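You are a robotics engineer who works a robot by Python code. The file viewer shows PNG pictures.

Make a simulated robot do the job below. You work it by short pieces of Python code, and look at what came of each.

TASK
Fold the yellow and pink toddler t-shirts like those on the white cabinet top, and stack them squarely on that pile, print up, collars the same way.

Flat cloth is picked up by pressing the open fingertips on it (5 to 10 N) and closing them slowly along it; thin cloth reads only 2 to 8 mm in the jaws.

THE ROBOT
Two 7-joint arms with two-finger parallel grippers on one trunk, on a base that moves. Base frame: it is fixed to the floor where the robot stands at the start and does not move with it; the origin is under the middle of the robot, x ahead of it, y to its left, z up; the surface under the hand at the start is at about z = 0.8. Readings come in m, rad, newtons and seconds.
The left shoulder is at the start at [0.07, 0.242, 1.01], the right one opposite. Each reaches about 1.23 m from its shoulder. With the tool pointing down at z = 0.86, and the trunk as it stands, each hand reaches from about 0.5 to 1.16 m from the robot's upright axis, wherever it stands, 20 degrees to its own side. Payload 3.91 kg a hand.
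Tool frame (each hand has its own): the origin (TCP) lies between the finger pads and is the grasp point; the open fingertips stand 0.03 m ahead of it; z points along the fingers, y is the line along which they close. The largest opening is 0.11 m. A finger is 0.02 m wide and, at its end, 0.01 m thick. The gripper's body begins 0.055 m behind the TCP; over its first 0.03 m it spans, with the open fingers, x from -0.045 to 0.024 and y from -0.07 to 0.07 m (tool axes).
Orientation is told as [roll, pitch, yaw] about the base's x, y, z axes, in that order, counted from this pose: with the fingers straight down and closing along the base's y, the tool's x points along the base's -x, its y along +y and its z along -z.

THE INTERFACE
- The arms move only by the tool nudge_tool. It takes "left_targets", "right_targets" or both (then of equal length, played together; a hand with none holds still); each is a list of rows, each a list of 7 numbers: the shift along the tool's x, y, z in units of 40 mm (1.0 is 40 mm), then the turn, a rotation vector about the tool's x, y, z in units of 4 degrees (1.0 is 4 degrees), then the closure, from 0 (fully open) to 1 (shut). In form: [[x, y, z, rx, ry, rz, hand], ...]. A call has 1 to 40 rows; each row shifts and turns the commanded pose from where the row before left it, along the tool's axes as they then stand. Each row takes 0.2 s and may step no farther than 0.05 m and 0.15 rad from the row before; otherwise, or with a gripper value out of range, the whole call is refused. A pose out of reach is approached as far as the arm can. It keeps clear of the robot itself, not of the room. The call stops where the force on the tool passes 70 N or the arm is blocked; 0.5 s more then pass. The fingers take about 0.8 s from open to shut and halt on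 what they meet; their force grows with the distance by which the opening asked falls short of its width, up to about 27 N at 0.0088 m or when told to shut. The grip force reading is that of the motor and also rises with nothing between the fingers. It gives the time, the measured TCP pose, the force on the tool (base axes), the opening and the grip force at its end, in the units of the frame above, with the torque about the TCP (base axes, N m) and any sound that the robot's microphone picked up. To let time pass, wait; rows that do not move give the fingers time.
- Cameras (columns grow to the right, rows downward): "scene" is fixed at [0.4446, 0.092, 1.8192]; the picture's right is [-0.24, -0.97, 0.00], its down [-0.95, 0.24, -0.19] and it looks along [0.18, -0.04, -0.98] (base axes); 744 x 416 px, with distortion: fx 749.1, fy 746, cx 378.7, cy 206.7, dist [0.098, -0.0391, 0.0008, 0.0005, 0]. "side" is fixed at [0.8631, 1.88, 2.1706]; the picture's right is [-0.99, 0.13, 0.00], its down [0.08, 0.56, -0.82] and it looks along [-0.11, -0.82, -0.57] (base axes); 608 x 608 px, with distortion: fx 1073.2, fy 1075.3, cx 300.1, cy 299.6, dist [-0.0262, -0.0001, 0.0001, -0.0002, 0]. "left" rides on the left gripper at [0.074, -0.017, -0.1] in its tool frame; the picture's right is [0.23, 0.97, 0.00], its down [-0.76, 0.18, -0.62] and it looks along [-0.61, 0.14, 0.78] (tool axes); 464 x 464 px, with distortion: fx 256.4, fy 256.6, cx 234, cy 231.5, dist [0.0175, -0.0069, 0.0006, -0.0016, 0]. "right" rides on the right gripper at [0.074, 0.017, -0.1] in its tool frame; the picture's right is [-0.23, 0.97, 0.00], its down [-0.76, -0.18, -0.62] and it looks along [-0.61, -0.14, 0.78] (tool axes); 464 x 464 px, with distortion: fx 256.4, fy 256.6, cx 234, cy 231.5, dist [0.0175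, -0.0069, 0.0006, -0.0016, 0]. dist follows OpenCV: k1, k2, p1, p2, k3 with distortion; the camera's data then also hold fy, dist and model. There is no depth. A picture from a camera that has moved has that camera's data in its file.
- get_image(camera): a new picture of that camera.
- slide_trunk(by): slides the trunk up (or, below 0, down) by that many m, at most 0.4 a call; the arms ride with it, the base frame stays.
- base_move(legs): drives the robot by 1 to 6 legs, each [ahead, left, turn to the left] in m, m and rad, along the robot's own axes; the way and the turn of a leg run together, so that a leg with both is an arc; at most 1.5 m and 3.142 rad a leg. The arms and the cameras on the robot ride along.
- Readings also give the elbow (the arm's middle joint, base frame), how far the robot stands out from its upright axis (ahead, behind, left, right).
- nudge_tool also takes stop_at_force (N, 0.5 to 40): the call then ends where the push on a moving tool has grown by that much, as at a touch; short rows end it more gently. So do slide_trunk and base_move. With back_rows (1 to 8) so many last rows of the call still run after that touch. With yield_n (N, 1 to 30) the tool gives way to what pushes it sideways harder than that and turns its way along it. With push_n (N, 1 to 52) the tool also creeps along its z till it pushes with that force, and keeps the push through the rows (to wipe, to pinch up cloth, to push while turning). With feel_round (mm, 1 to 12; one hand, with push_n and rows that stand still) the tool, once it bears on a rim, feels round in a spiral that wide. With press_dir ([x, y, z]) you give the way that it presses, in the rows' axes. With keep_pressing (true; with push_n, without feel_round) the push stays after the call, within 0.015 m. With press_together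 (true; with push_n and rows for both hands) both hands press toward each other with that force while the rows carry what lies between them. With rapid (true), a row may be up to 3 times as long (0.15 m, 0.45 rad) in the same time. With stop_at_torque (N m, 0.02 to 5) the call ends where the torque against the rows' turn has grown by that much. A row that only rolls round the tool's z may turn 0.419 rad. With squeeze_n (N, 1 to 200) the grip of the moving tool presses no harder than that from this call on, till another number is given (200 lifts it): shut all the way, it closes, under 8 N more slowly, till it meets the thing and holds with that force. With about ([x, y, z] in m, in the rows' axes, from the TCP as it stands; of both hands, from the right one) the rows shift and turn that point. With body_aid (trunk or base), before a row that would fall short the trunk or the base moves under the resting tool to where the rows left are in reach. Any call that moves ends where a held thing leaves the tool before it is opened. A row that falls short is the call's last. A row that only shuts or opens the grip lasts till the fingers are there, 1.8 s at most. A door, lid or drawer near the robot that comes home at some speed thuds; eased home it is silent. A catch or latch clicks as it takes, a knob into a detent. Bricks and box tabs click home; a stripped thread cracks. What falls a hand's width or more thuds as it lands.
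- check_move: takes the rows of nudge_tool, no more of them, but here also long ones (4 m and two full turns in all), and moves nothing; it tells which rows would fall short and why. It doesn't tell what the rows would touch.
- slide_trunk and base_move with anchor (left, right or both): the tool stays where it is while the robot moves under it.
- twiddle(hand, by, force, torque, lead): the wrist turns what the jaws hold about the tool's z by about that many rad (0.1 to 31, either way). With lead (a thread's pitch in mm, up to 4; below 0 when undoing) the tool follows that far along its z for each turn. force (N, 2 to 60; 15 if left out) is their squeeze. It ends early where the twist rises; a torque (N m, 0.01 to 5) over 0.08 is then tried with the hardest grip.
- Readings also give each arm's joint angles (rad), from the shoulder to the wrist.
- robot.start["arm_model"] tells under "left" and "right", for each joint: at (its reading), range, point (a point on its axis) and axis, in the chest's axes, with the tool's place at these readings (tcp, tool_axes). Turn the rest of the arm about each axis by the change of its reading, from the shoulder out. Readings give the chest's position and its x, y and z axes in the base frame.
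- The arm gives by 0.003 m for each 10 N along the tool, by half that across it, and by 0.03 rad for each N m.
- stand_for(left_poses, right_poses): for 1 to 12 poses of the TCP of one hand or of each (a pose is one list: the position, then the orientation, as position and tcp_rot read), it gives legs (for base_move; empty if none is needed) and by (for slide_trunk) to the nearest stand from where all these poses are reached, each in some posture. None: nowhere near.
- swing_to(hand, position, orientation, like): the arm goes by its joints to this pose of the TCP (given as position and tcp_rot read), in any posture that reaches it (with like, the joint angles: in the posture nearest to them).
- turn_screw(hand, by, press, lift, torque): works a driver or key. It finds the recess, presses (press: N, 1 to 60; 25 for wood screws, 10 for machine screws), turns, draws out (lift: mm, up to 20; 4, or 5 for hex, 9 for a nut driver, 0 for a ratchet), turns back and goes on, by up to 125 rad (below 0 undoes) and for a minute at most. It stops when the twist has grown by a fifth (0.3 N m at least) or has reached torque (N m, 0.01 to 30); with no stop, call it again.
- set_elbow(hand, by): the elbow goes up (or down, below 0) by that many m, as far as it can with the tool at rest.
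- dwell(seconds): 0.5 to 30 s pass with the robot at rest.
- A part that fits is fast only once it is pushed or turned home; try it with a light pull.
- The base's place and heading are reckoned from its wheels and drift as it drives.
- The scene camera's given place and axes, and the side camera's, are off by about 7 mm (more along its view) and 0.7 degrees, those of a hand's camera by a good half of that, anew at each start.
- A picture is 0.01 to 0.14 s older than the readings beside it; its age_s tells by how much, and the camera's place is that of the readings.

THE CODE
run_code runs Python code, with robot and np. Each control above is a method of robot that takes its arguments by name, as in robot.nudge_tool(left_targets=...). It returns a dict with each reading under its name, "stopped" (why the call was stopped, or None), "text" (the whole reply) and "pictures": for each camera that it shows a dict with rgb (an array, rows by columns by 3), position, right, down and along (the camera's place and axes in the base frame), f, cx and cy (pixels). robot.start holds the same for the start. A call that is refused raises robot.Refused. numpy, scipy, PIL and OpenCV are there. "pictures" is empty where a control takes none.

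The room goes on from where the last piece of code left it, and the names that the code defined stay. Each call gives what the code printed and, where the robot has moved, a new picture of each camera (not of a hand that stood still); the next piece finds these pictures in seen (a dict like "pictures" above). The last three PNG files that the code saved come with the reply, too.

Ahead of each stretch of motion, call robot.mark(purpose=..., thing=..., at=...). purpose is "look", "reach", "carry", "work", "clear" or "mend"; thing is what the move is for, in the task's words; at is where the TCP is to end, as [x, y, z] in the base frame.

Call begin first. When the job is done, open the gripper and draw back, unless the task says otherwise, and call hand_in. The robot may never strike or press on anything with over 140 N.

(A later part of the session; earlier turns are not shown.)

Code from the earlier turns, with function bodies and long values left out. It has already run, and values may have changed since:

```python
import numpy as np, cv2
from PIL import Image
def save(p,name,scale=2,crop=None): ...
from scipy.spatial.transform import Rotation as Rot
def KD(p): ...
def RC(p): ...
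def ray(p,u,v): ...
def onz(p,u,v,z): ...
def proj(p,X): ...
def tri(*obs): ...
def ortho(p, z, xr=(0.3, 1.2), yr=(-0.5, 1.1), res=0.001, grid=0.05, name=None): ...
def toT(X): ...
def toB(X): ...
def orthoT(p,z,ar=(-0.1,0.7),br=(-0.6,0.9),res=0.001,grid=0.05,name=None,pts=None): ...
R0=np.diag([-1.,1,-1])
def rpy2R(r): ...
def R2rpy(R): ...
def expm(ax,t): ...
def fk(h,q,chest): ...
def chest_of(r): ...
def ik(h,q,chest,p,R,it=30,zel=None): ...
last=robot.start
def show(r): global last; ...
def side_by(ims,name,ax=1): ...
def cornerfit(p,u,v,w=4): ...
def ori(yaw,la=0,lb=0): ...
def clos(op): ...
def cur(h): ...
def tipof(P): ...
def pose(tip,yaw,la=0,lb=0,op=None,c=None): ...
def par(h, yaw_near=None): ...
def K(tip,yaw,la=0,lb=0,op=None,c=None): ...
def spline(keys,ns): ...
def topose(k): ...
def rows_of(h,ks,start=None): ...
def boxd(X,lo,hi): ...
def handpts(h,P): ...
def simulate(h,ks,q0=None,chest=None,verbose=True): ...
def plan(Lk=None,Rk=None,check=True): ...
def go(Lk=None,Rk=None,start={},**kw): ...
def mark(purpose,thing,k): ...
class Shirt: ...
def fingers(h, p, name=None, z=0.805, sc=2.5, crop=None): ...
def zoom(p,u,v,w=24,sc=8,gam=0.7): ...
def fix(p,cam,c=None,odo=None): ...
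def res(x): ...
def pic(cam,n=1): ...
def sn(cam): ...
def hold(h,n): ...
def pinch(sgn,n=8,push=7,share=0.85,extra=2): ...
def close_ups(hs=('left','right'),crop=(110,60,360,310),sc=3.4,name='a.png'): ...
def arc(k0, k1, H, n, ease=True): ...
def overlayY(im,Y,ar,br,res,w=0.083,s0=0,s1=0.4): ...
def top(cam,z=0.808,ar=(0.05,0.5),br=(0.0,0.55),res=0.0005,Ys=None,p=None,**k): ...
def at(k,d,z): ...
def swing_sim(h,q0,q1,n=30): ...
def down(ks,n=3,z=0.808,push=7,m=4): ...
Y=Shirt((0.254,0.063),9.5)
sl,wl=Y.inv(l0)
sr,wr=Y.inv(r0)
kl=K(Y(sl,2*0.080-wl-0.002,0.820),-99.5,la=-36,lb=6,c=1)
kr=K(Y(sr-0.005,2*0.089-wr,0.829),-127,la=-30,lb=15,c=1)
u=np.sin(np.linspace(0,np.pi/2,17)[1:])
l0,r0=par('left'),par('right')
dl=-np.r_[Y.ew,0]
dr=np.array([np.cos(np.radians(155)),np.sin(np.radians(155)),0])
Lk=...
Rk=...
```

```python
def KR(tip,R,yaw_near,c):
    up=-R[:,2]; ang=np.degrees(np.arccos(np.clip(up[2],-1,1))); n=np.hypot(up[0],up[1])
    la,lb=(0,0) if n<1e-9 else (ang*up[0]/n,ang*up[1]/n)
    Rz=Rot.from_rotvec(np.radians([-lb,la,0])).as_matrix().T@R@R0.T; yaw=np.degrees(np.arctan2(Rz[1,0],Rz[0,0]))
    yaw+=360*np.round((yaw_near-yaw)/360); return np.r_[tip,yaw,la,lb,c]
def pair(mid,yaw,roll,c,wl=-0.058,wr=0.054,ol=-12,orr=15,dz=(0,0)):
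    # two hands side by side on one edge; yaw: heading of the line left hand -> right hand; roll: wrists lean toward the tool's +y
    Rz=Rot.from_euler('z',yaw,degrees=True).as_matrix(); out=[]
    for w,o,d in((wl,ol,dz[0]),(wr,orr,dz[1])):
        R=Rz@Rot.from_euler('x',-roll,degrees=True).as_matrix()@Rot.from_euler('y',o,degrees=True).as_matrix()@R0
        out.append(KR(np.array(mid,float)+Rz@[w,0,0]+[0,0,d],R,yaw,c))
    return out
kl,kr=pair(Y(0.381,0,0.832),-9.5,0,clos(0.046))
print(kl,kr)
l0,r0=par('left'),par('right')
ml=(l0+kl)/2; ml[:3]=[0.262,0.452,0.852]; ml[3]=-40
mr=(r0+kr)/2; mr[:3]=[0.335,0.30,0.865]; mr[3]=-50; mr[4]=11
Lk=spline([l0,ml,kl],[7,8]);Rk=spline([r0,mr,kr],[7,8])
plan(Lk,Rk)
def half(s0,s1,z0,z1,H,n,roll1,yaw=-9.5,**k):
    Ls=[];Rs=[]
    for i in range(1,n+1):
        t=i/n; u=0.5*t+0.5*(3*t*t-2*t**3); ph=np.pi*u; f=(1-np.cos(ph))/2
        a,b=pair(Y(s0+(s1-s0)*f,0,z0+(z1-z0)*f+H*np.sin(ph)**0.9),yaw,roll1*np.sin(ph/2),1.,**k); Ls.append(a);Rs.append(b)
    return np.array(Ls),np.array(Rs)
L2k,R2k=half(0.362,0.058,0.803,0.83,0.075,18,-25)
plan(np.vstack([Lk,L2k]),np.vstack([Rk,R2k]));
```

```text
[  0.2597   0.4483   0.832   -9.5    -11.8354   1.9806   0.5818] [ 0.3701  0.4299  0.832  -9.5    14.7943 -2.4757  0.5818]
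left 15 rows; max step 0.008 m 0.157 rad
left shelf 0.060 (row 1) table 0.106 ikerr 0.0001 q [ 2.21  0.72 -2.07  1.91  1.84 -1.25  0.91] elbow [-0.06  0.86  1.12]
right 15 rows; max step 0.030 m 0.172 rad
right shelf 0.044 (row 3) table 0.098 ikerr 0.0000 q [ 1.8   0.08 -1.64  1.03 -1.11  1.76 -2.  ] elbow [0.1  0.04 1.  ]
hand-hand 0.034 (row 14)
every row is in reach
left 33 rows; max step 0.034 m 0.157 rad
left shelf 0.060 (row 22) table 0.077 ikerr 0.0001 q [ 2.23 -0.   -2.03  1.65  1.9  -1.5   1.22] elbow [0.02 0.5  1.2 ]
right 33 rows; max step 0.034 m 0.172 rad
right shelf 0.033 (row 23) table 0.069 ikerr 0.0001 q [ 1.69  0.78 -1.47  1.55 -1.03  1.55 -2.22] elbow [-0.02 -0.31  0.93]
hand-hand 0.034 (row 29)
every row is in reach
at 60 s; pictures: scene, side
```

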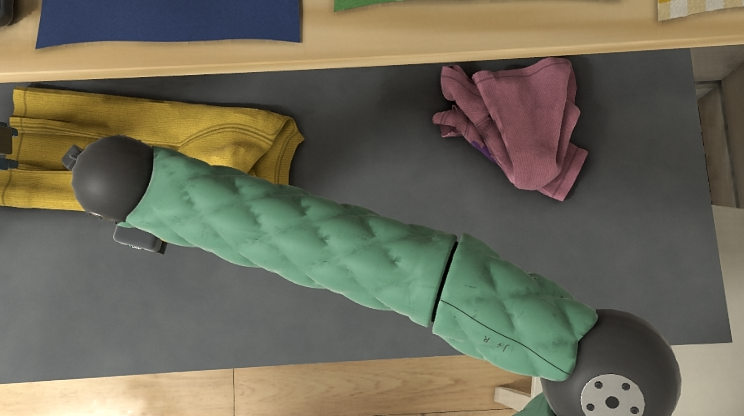

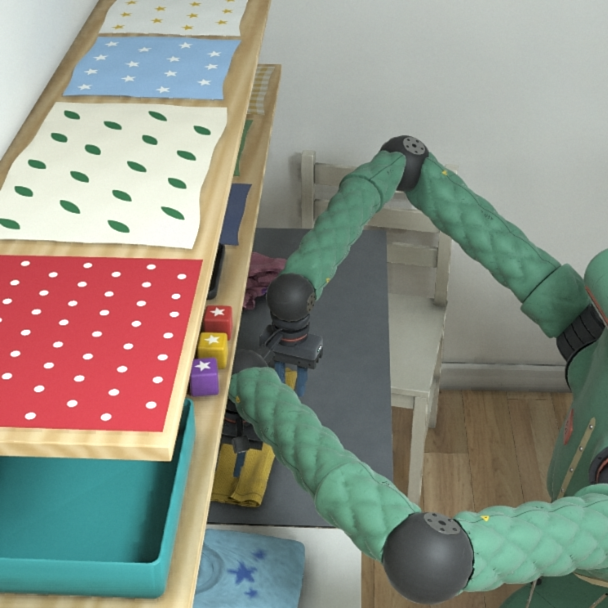

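```python
Lk=spline([l0,ml,kl],[10,9]);Rk=spline([r0,mr,kr],[10,9])
plan(Lk,Rk,check=False)
mark('reach','yellow t-shirt',kr)
r=go(Lk,Rk)
def fingers(h,p,name=None,z=0.803,sc=2.5,crop=None,k=None):
    im=cv2.resize(p['rgb'],None,fx=sc,fy=sc,interpolation=cv2.INTER_CUBIC)
    P=cur(h); op=last[h+'_opening']+0.002
    Q=(P[0]+[0,0,z-tipof(P)[2]],P[1]) if k is None else topose(k)
    for PP,o,col in((P,op,(255,0,0)),(Q,op if k is None else 0.11*(1-k[6])+0.002,(0,255,0))):
        for sg in(1,-1):
            c=np.array([PP[0]+PP[1]@[x,sg*(o/2+y),0.03] for x,y in((-0.01,0),(0.01,0),(0.01,0.01),(-0.01,0.01))])
            uv=(proj(p,toB(c))+0.5)*sc; cv2.polylines(im,[uv.round().astype(np.int32)],True,col,1)
    if crop: im=im[int(crop[1]*sc):int(crop[3]*sc),int(crop[0]*sc):int(crop[2]*sc)]
    if name: Image.fromarray(im).save(name)
    return im
pl,pr=pic('left',2),pic('right',2)
side_by([fingers('left',pl,crop=(60,20,400,320)),fingers('right',pr,crop=(60,20,400,320))],'a.png')
Image.fromarray(top('scene',Ys=Y)).save('b.png')
```

```text
left 19 rows; max step 0.006 m 0.107 rad
left shelf 0.060 (row 1) table 0.106 ikerr 0.0001 q [ 2.21  0.72 -2.07  1.91  1.84 -1.25  0.91] elbow [-0.06  0.86  1.12]
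right 19 rows; max step 0.021 m 0.115 rad
right shelf 0.044 (row 4) table 0.098 ikerr 0.0000 q [ 1.8   0.08 -1.64  1.03 -1.11  1.76 -2.  ] elbow [0.1  0.04 1.  ]
hand-hand 0.034 (row 18)
t 65.4 stopped None
left T [0.2536 0.4482 0.8632] rpyT [  0.1 -11.9  -9.6] F [0.1, 0.3, 0.5] open 0.0463 gf 0.1 
    q [2.236, 0.714, -2.068, 1.927, 1.843, -1.258, 0.929] elb [-0.071   0.8638  1.133 ]
right T [0.3782 0.4287 0.8614] rpyT [ 0.2 15.1 -9.6] F [0.2, 0.1, -0.1] open 0.0463 gf 0.2 
    q [1.806, 0.101, -1.628, 1.068, -1.112, 1.754, -1.981] elb [0.1021 0.0304 1.006 ]
  | left joints allow a turn about the tool's z of: [3.84, -2.269]
  | right joints allow a turn about the tool's z of: [5.411, -1.047]
left now [  0.2597   0.4473   0.8338  -9.5534 -11.771    1.8666   0.5818] miss [ 0.     -0.0011  0.0018 -0.0534  0.0644 -0.114 ]
right now [ 0.3706  0.4301  0.8324 -9.5957 14.8207 -2.7326  0.5818] miss [ 0.0004  0.0002  0.0004 -0.0957  0.0264 -0.2569]
at 65 s; pictures: scene, right, left, side, a.png, b.png
```

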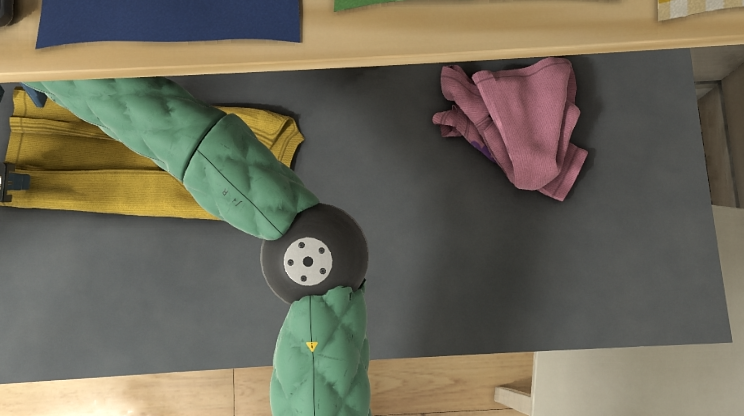

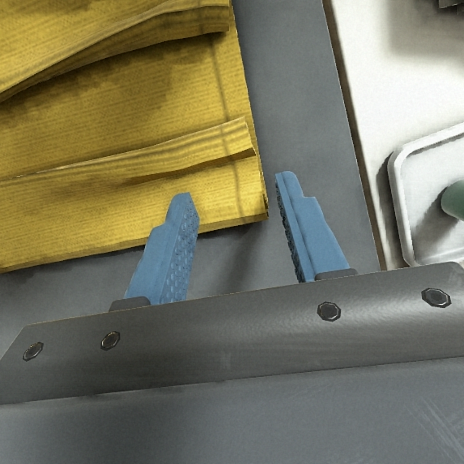

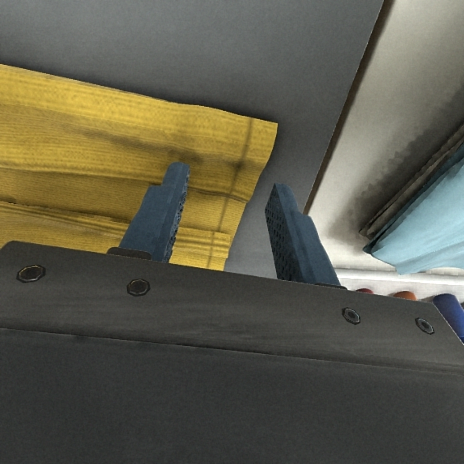

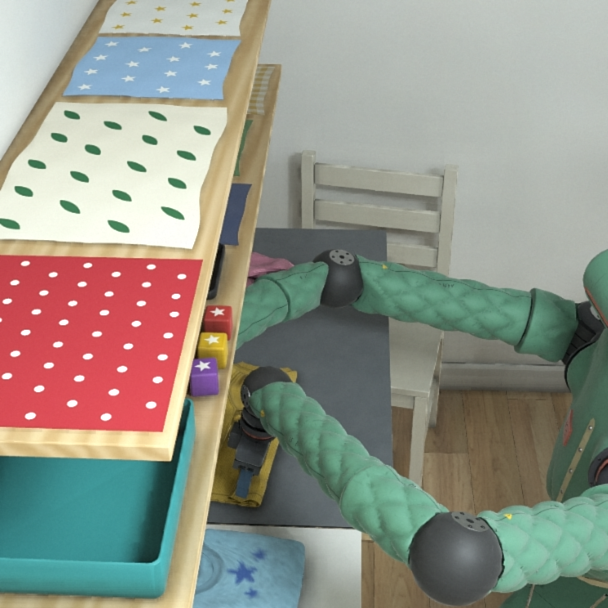

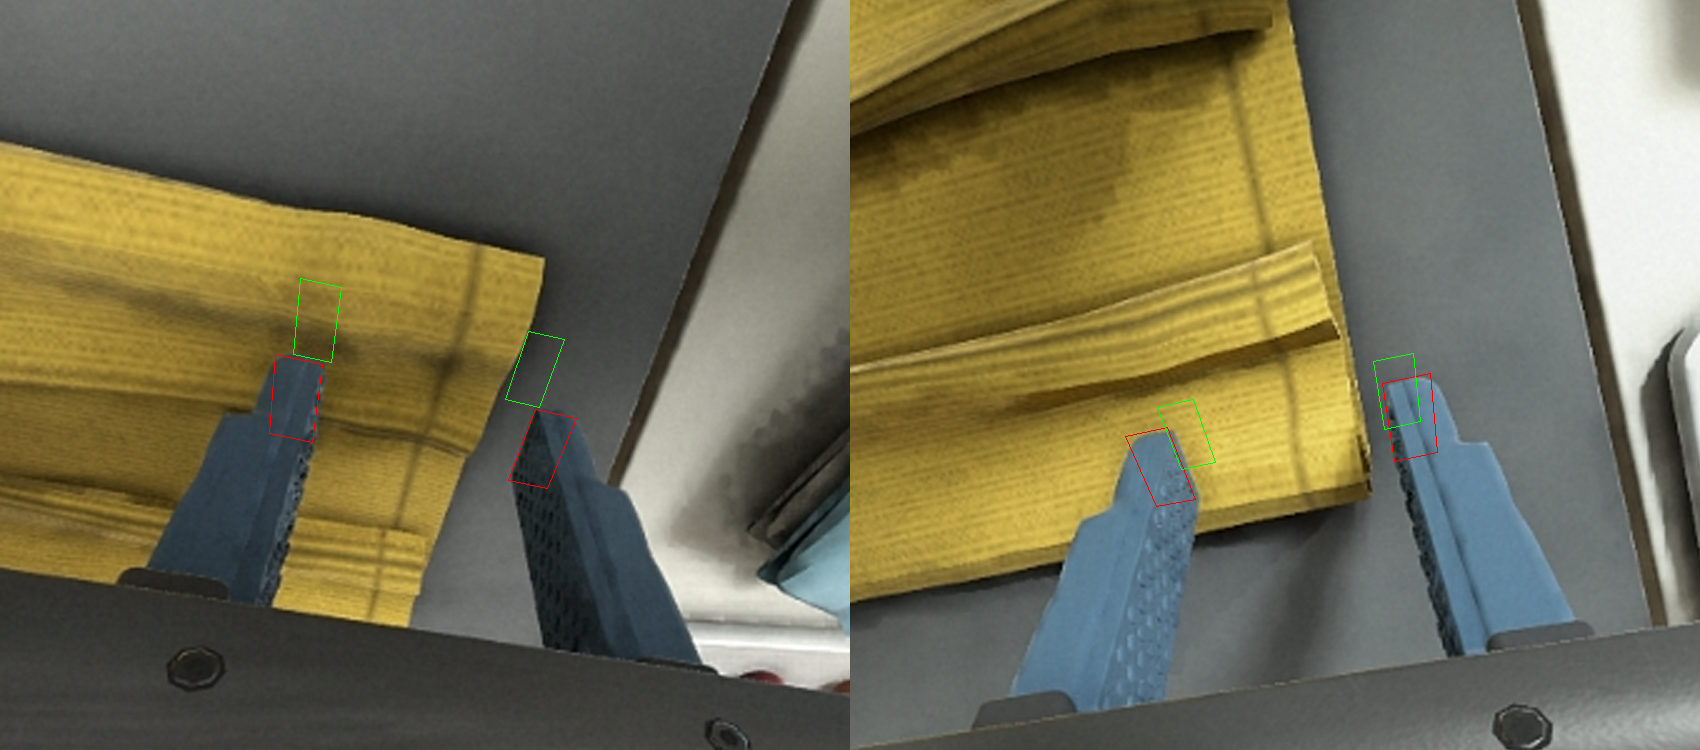

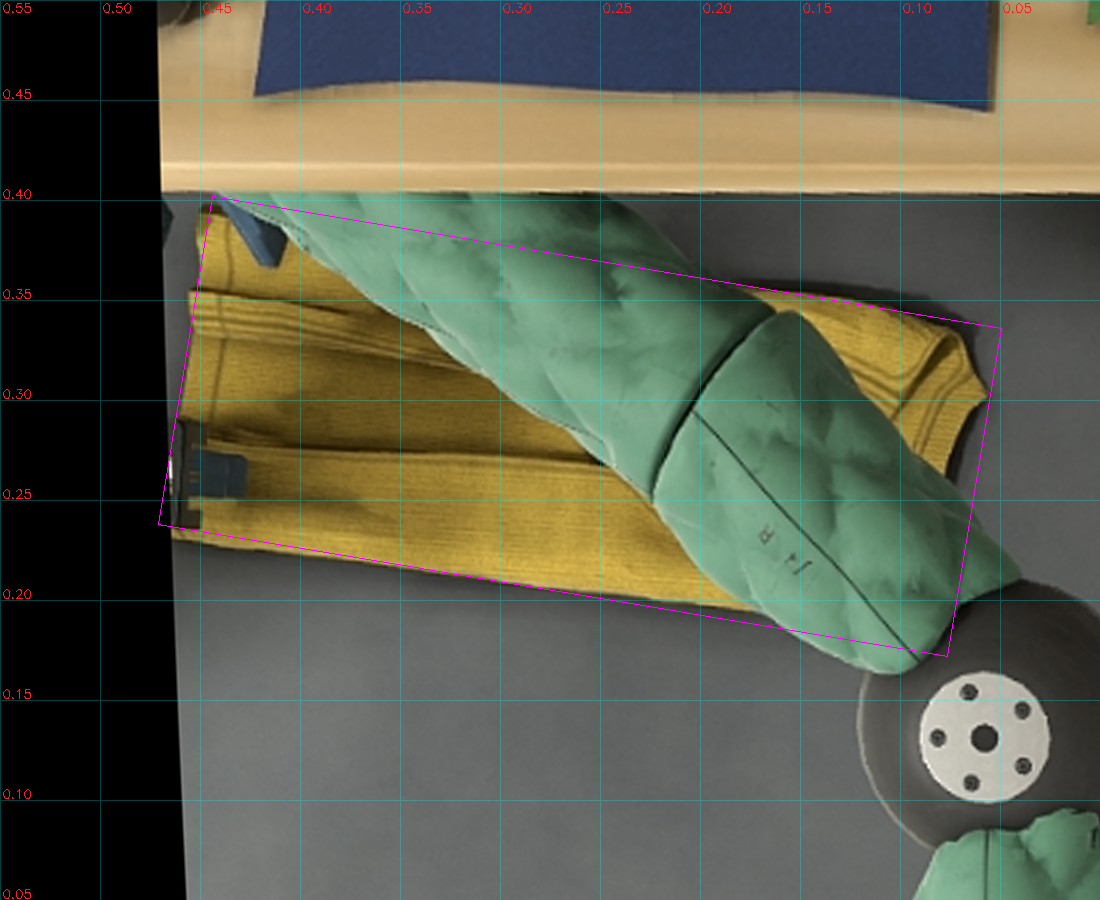

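```python
kl,kr=pair(Y(0.3835,0,0.812),-9.5,3,clos(0.046),wl=-0.060,wr=0.054)
r=down({'left':kl,'right':kr},z=0.812,push=8,m=5)
mark('work','yellow t-shirt',par('right'))
r=pinch({'left':-1,'right':-1},n=9,push=8,extra=3,share=0.95)
close_ups()
```

```text
t 66.5 stopped None
left T [0.2522 0.4535 0.8404] rpyT [ -2.8 -12.1  -8.9] F [0.1, -0.1, 0.5] open 0.0463 gf 0.0 
    q [2.201, 0.745, -2.065, 1.946, 1.826, -1.211, 0.932] elb [-0.0705  0.8771  1.114 ]
right T [0.3779 0.4316 0.8415] rpyT [ -2.9  14.9 -10.3] F [0.2, 0.6, 0.1] open 0.0463 gf 0.0 
    q [1.798, 0.084, -1.653, 1.059, -1.131, 1.77, -1.974] elb [0.1034 0.0398 0.999 ]
  | left joints allow a turn about the tool's z of: [3.84, -2.269]
  | right joints allow a turn about the tool's z of: [5.236, -1.047]
left now [  0.2581   0.451    0.8111  -9.2325 -11.4938   4.6703   0.5818] miss [ 0.     -0.0001 -0.0009 -0.0479 -0.1409 -0.2266]
right now [ 0.37    0.4314  0.8125 -9.9281 15.1725  0.2436  0.5818] miss [-0.0005 -0.0009  0.0005 -0.0331 -0.1122 -0.1705]
t 68.2 stopped None
left T [0.2537 0.4534 0.8328] rpyT [ -3.4 -11.9  -8.8] F [-1.8, 1.8, 6.9] open 0.0461 gf 0.1 
    q [2.185, 0.747, -2.063, 1.943, 1.822, -1.203, 0.932] elb [-0.0677  0.8786  1.108 ]
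right T [0.3758 0.4322 0.8336] rpyT [ -3.2  14.8 -10.3] F [2.9, 0.3, 8.0] open 0.0461 gf 0.1 
    q [1.789, 0.084, -1.658, 1.066, -1.138, 1.765, -1.972] elb [0.1044 0.04   0.995 ]
  | left joints allow a turn about the tool's z of: [3.84, -2.269]
  | right joints allow a turn about the tool's z of: [5.236, -1.047]
left now [  0.2596   0.4507   0.8035  -9.1162 -11.2459   5.1787   0.5818] miss [ 0.0014 -0.0004 -0.0076  0.1163  0.2479  0.5085]
right now [ 0.368   0.4319  0.8046 -9.8939 15.109   0.5491  0.5818] miss [-0.002   0.0005 -0.0079  0.0342 -0.0635  0.3055]
t 70.7 stopped None
left T [0.2513 0.4331 0.834 ] rpyT [ -3.2 -12.   -8.4] F [1.1, 3.6, 7.9] open 0.007 gf 5.9 
    q [2.178, 0.716, -2.049, 1.943, 1.82, -1.203, 0.972] elb [-0.058   0.8652  1.112 ]
right T [0.3714 0.4117 0.8348] rpyT [ -3.   14.9 -10.1] F [0.6, 3.9, 8.1] open 0.0065 gf 4.3 
    q [1.791, 0.127, -1.653, 1.117, -1.14, 1.763, -1.967] elb [0.1037 0.0165 0.996 ]
  | left joints allow a turn about the tool's z of: [4.014, -2.269]
  | right joints allow a turn about the tool's z of: [5.236, -1.047]
left [  0.2572   0.4305   0.8047  -8.7561 -11.3601   4.9487   1.    ]
right [ 0.3635  0.4115  0.8058 -9.7488 15.1814  0.3463  1.    ]
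at 71 s; pictures: scene, right, left, side, a.png
```

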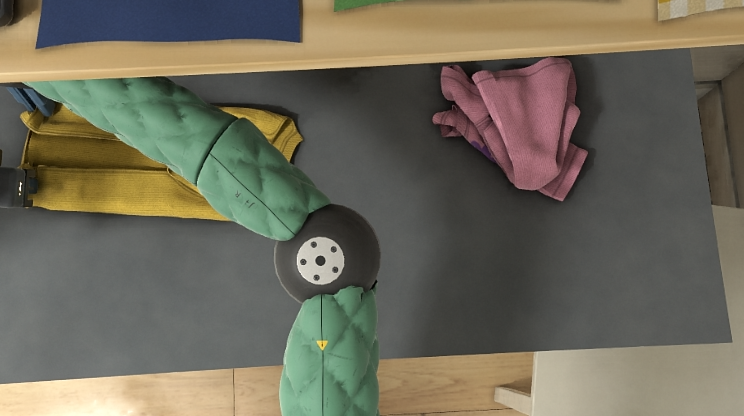

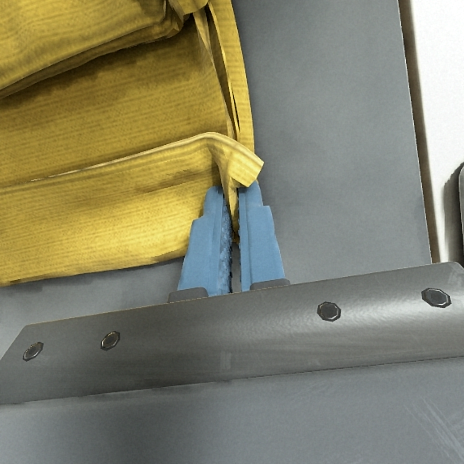

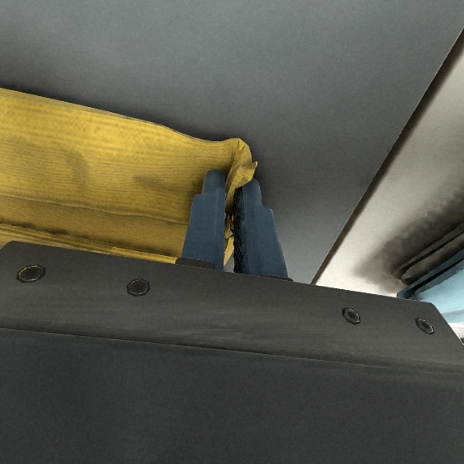

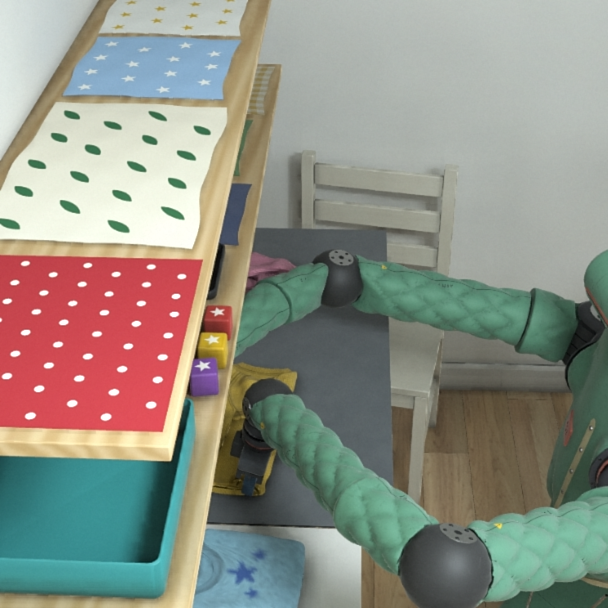

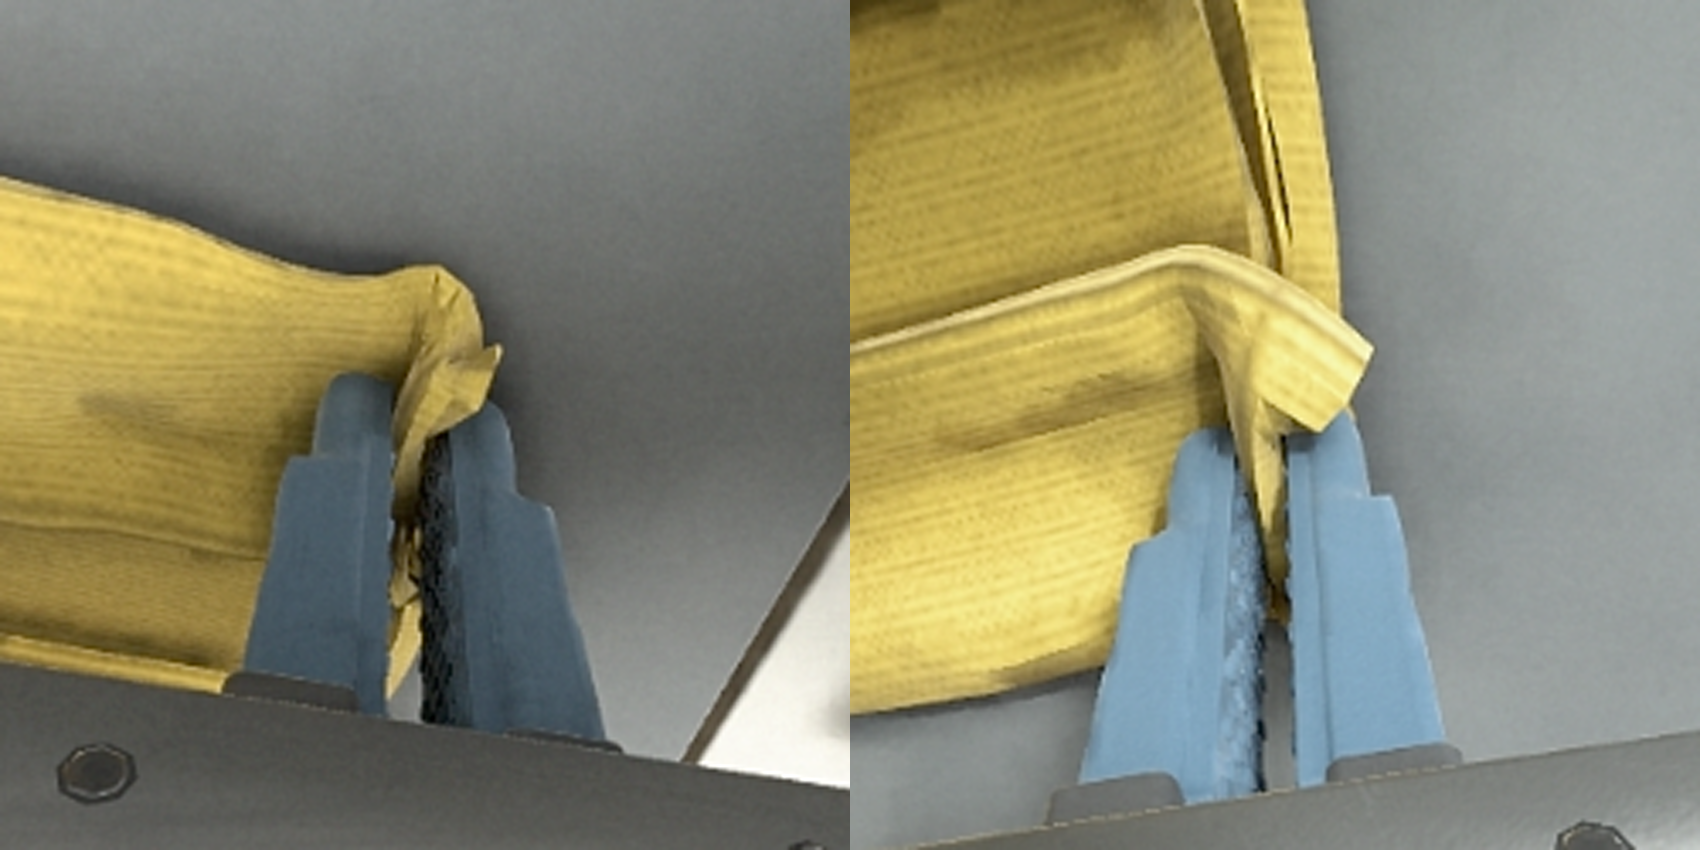

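```python
l0,r0=par('left'),par('right'); (sl,wl),(sr,wr)=Y.inv(l0),Y.inv(r0); print(sl,wl,sr,wr)
def half(s0,s1,z0,z1,H,n,roll0,roll1,w1=0,yaw=-9.5,**k):
    Ls=[];Rs=[]
    for i in range(1,n+1):
        t=i/n; u=0.5*t+0.5*(3*t*t-2*t**3); ph=np.pi*u; f=(1-np.cos(ph))/2
        a,b=pair(Y(s0+(s1-s0)*f,w1*f,z0+(z1-z0)*f+H*max(np.sin(ph),0)**0.9),yaw,roll0+(roll1-roll0)*np.sin(ph/2),1.,**k); Ls.append(a);Rs.append(b)
    return np.array(Ls),np.array(Rs)
Lk,Rk=half((sl+sr)/2,0.056,0.806,0.832,0.074,20,3,-25,w1=0.003,wl=wl-0.001,wr=wr+0.001)
plan(Lk,Rk)
```

```text
0.3629869894614516 -0.057467576823224724 0.3618112220501061 0.05047251667777324
left 20 rows; max step 0.031 m 0.040 rad
left shelf 0.057 (row 7) table 0.079 ikerr 0.0001 q [ 2.23 -0.01 -2.02  1.64  1.9  -1.51  1.22] elbow [0.02 0.5  1.2 ]
right 20 rows; max step 0.031 m 0.040 rad
right shelf 0.031 (row 9) table 0.067 ikerr 0.0001 q [ 1.68  0.78 -1.45  1.55 -1.03  1.56 -2.22] elbow [-0.02 -0.3   0.93]
hand-hand 0.032 (row 8)
every row is in reach
at 71 s; pictures: scene, side
```

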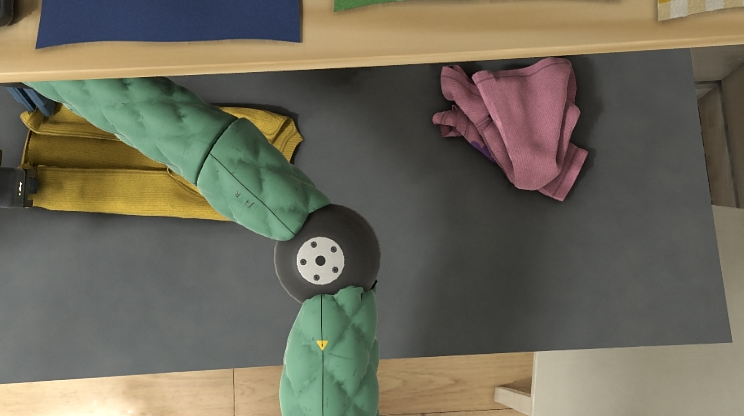

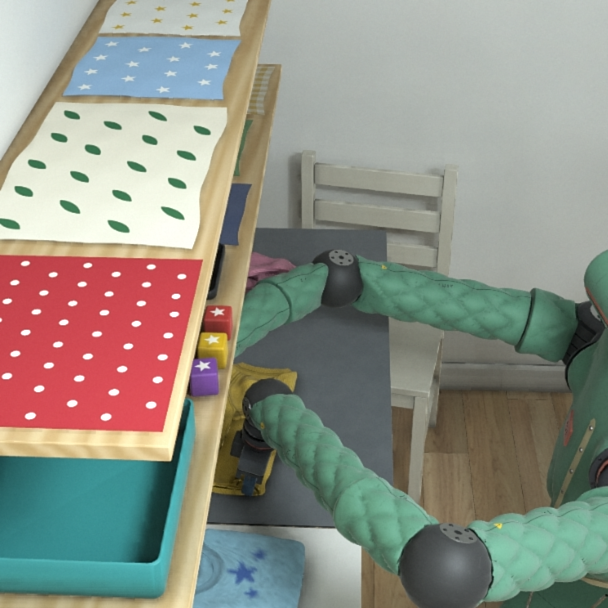

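```python
mark('work','yellow t-shirt',Rk[-1])
r=go(Lk,Rk)
Image.fromarray(top('scene',Ys=Y,s1=0.2)).save('a.png')
close_ups(crop=(0,0,464,330),sc=1.9,name='b.png')
```

```text
t 76.0 stopped None
left T [0.199  0.1159 0.8541] rpyT [ 25.8 -11.  -14.8] F [0.1, 0.1, 0.0] open 0.0062 gf 4.0 
    q [2.239, 0.0, -2.014, 1.662, 1.895, -1.508, 1.239] elb [0.0116 0.5008 1.204 ]
right T [0.3225 0.0956 0.8556] rpyT [25.7 13.9 -2.9] F [-0.4, 0.3, 0.4] open 0.006 gf 3.0 
    q [1.682, 0.784, -1.45, 1.569, -1.035, 1.564, -2.201] elb [-0.0217 -0.3063  0.931 ]
  | left joints allow a turn about the tool's z of: [4.189, -1.92]
  | right joints allow a turn about the tool's z of: [5.585, -0.873]
left now [  0.2073   0.1272   0.8276 -12.3115 -16.5435 -22.4454   1.    ] miss [-0.0012 -0.0002 -0.0044 -0.1418 -0.2646 -0.2033]
right now [  0.3166   0.1089   0.8294  -6.1133  11.6281 -26.5932   1.    ] miss [-0.0003 -0.0003 -0.0026  0.0431  0.392   0.0381]
at 78 s; pictures: scene, right, left, side, a.png, b.png
```

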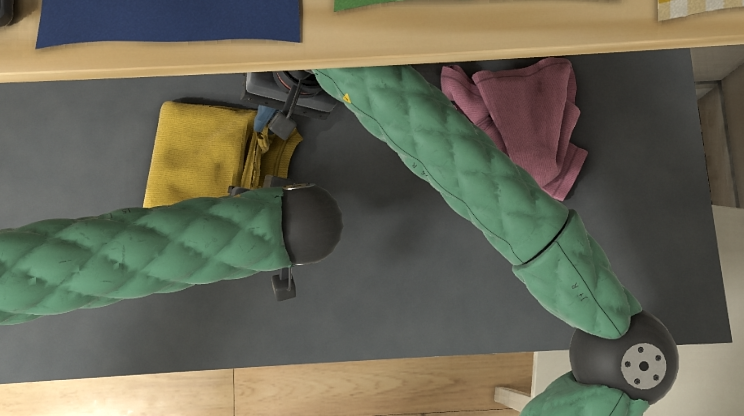

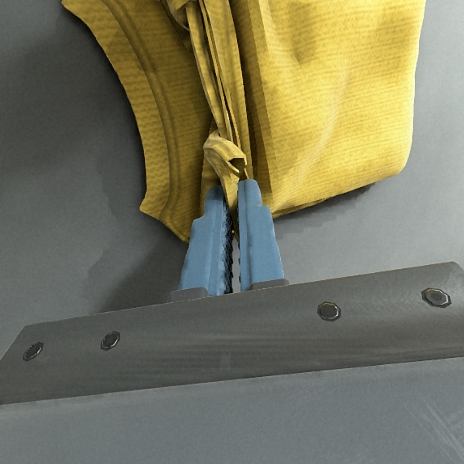

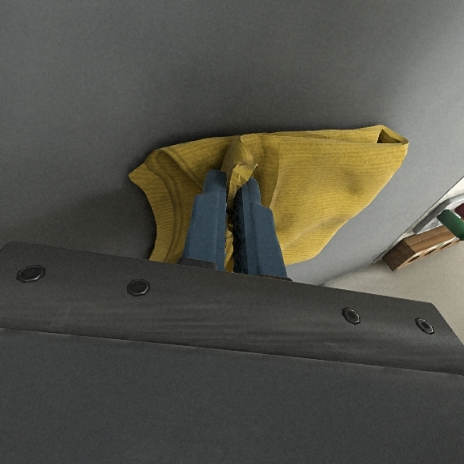

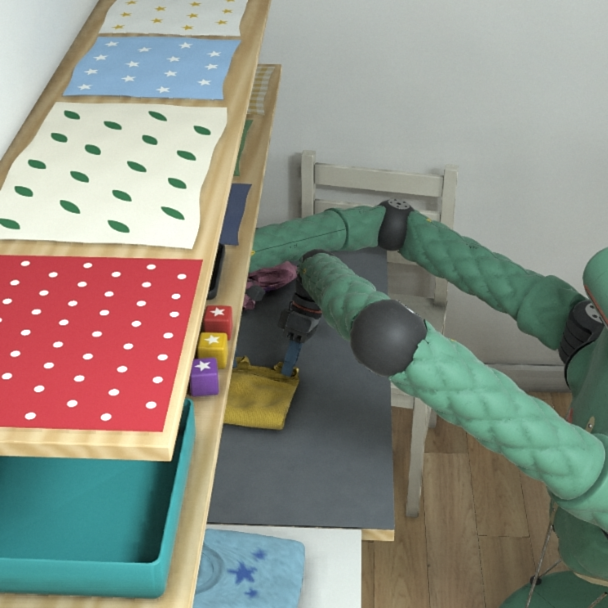

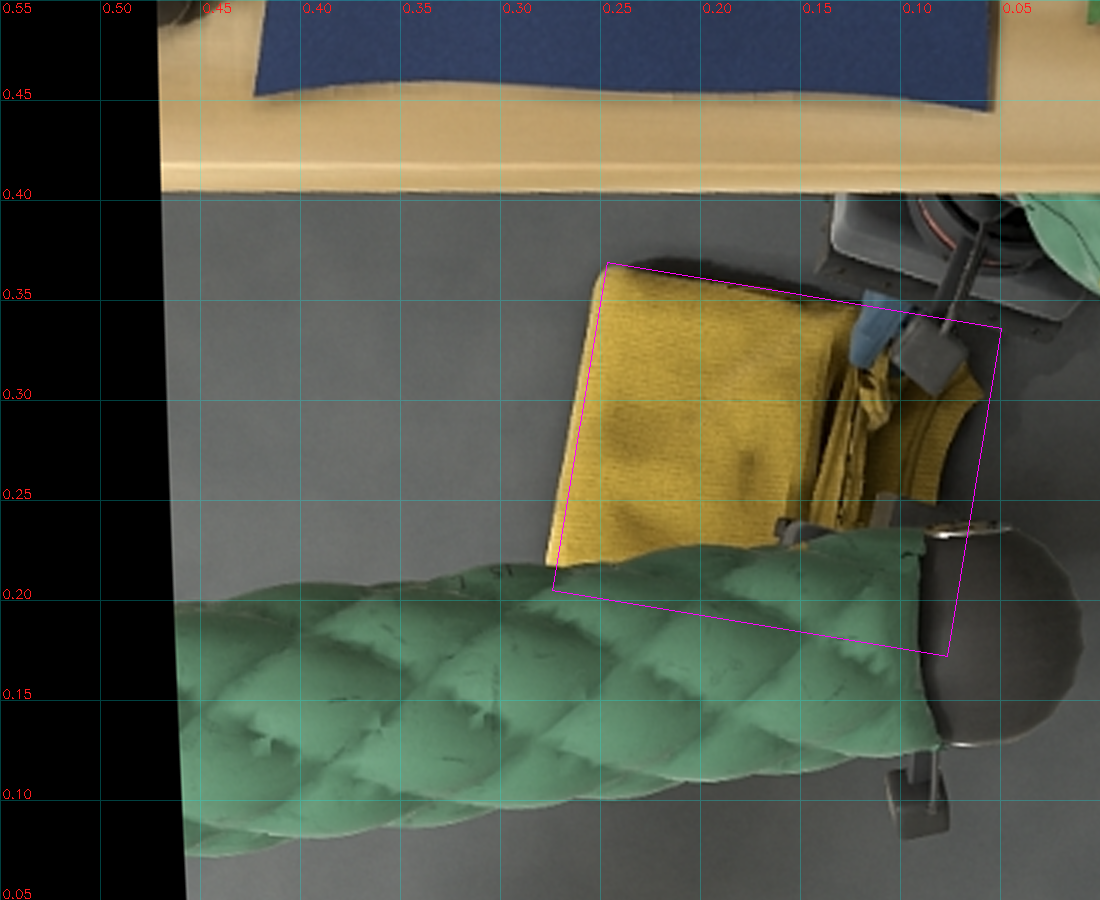

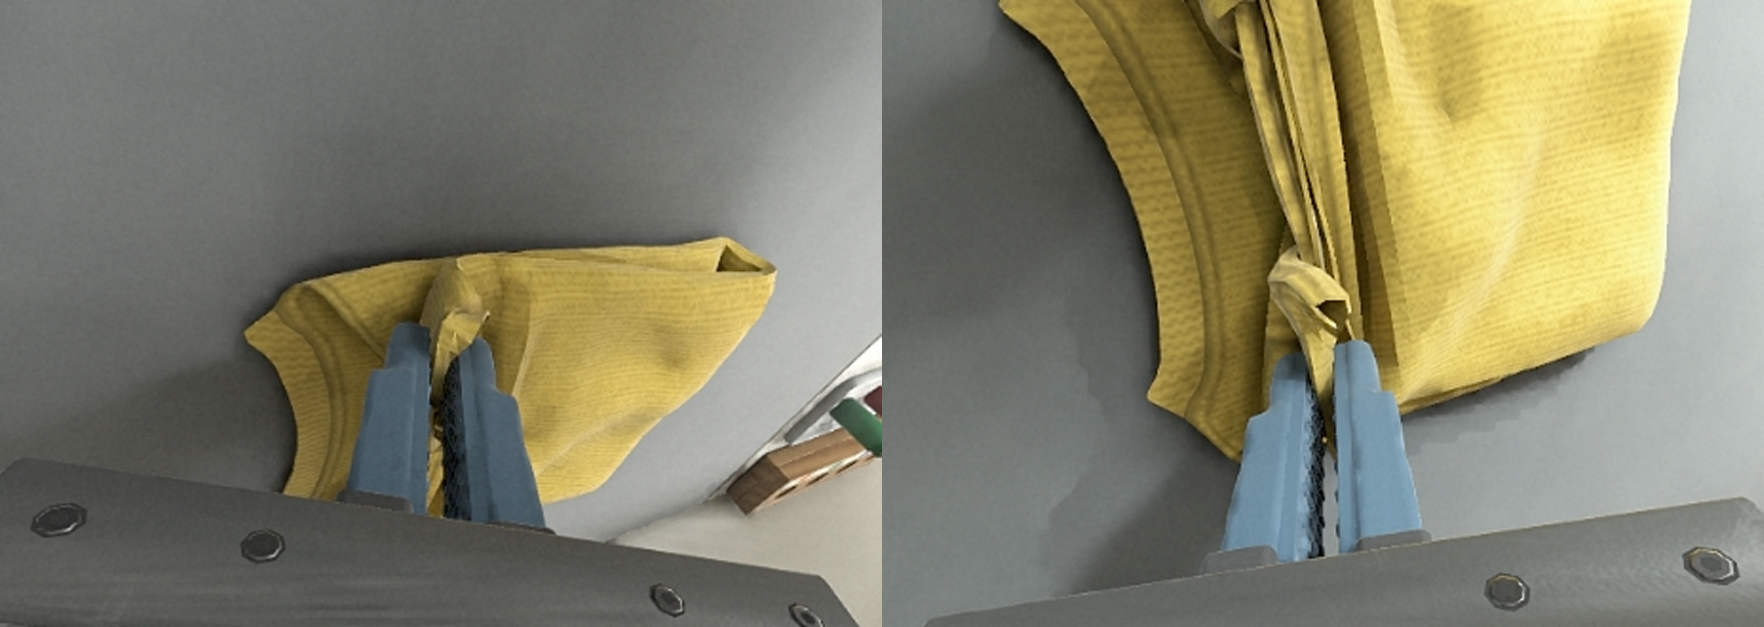

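```python
l0,r0=par('left'),par('right'); (sl,wl),(sr,wr)=Y.inv(l0),Y.inv(r0); print(sl,wl,sr,wr)
kw=dict(wl=-0.057,wr=0.055)
keys=[pair(Y(0.049,0,0.828),-9.5,-20,clos(0.022),**kw),pair(Y(0.022,0,0.821),-9.5,-10,clos(0.022),**kw),pair(Y(-0.004,0,0.818),-9.5,-4,clos(0.022),**kw),pair(Y(0.0,0,0.838),-9.5,-3,clos(0.03),**kw),pair(Y(0.025,0,0.845),-9.5,-3,clos(0.058),**kw)]
ns=[4,3,3,2,3]
Lk=spline([l0]+[k[0] for k in keys],ns);Rk=spline([r0]+[k[1] for k in keys],ns)
plan(Lk,Rk,check=False)
mark('work','yellow t-shirt',Rk[-1])
r=go(Lk,Rk)
pl,pr=pic('left',2),pic('right',2)
side_by([fingers('left',pl,crop=(60,20,400,320)),fingers('right',pr,crop=(60,20,400,320))],'a.png')
Image.fromarray(top('scene',0.815,Ys=Y,s1=0.2,ar=(0.1,0.42),br=(0,0.35),res=0.0004)).save('b.png')
```

```text
0.05561878512905424 -0.05663919649756751 0.0556488724319832 0.054208023514303386
left 15 rows; max step 0.011 m 0.067 rad
left shelf 0.104 (row 14) table 0.075 ikerr 0.0001 q [ 2.16  0.14 -1.9   1.7   1.92 -1.28  1.28] elbow [0.04 0.57 1.17]
right 15 rows; max step 0.011 m 0.067 rad
right shelf 0.070 (row 14) table 0.063 ikerr 0.0001 q [ 1.8   0.7  -1.57  1.51 -1.16  1.82 -2.12] elbow [ 0.   -0.28  0.97]
hand-hand 0.034 (row 4)
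t 82.5 stopped None
left T [0.1956 0.0958 0.8744] rpyT [  3.  -11.8 -10.3] F [-0.1, 0.0, 0.2] open 0.0578 gf 0.0 
    q [2.171, 0.134, -1.887, 1.702, 1.923, -1.292, 1.286] elb [0.0308 0.5716 1.177 ]
right T [0.3195 0.0751 0.8732] rpyT [ 3.3 14.7 -9. ] F [-0.2, -0.1, 0.1] open 0.0581 gf 0.1 
    q [1.805, 0.714, -1.571, 1.532, -1.155, 1.815, -2.101] elb [-0.0059 -0.2769  0.981 ]
  | left joints allow a turn about the tool's z of: [4.189, -2.269]
  | right joints allow a turn about the tool's z of: [5.411, -0.873]
left now [  0.202    0.0963   0.8451  -9.9449 -12.138   -0.8537   0.4727] miss [ 0.     -0.0008  0.0001 -0.1295  0.1906  0.0803]
right now [ 0.3123  0.078   0.8442 -9.4793 13.9968 -5.6317  0.4727] miss [-0.0001 -0.0006 -0.0008 -0.3743 -0.3204 -0.2639]
at 82 s; pictures: scene, right, left, side, a.png, b.png
```

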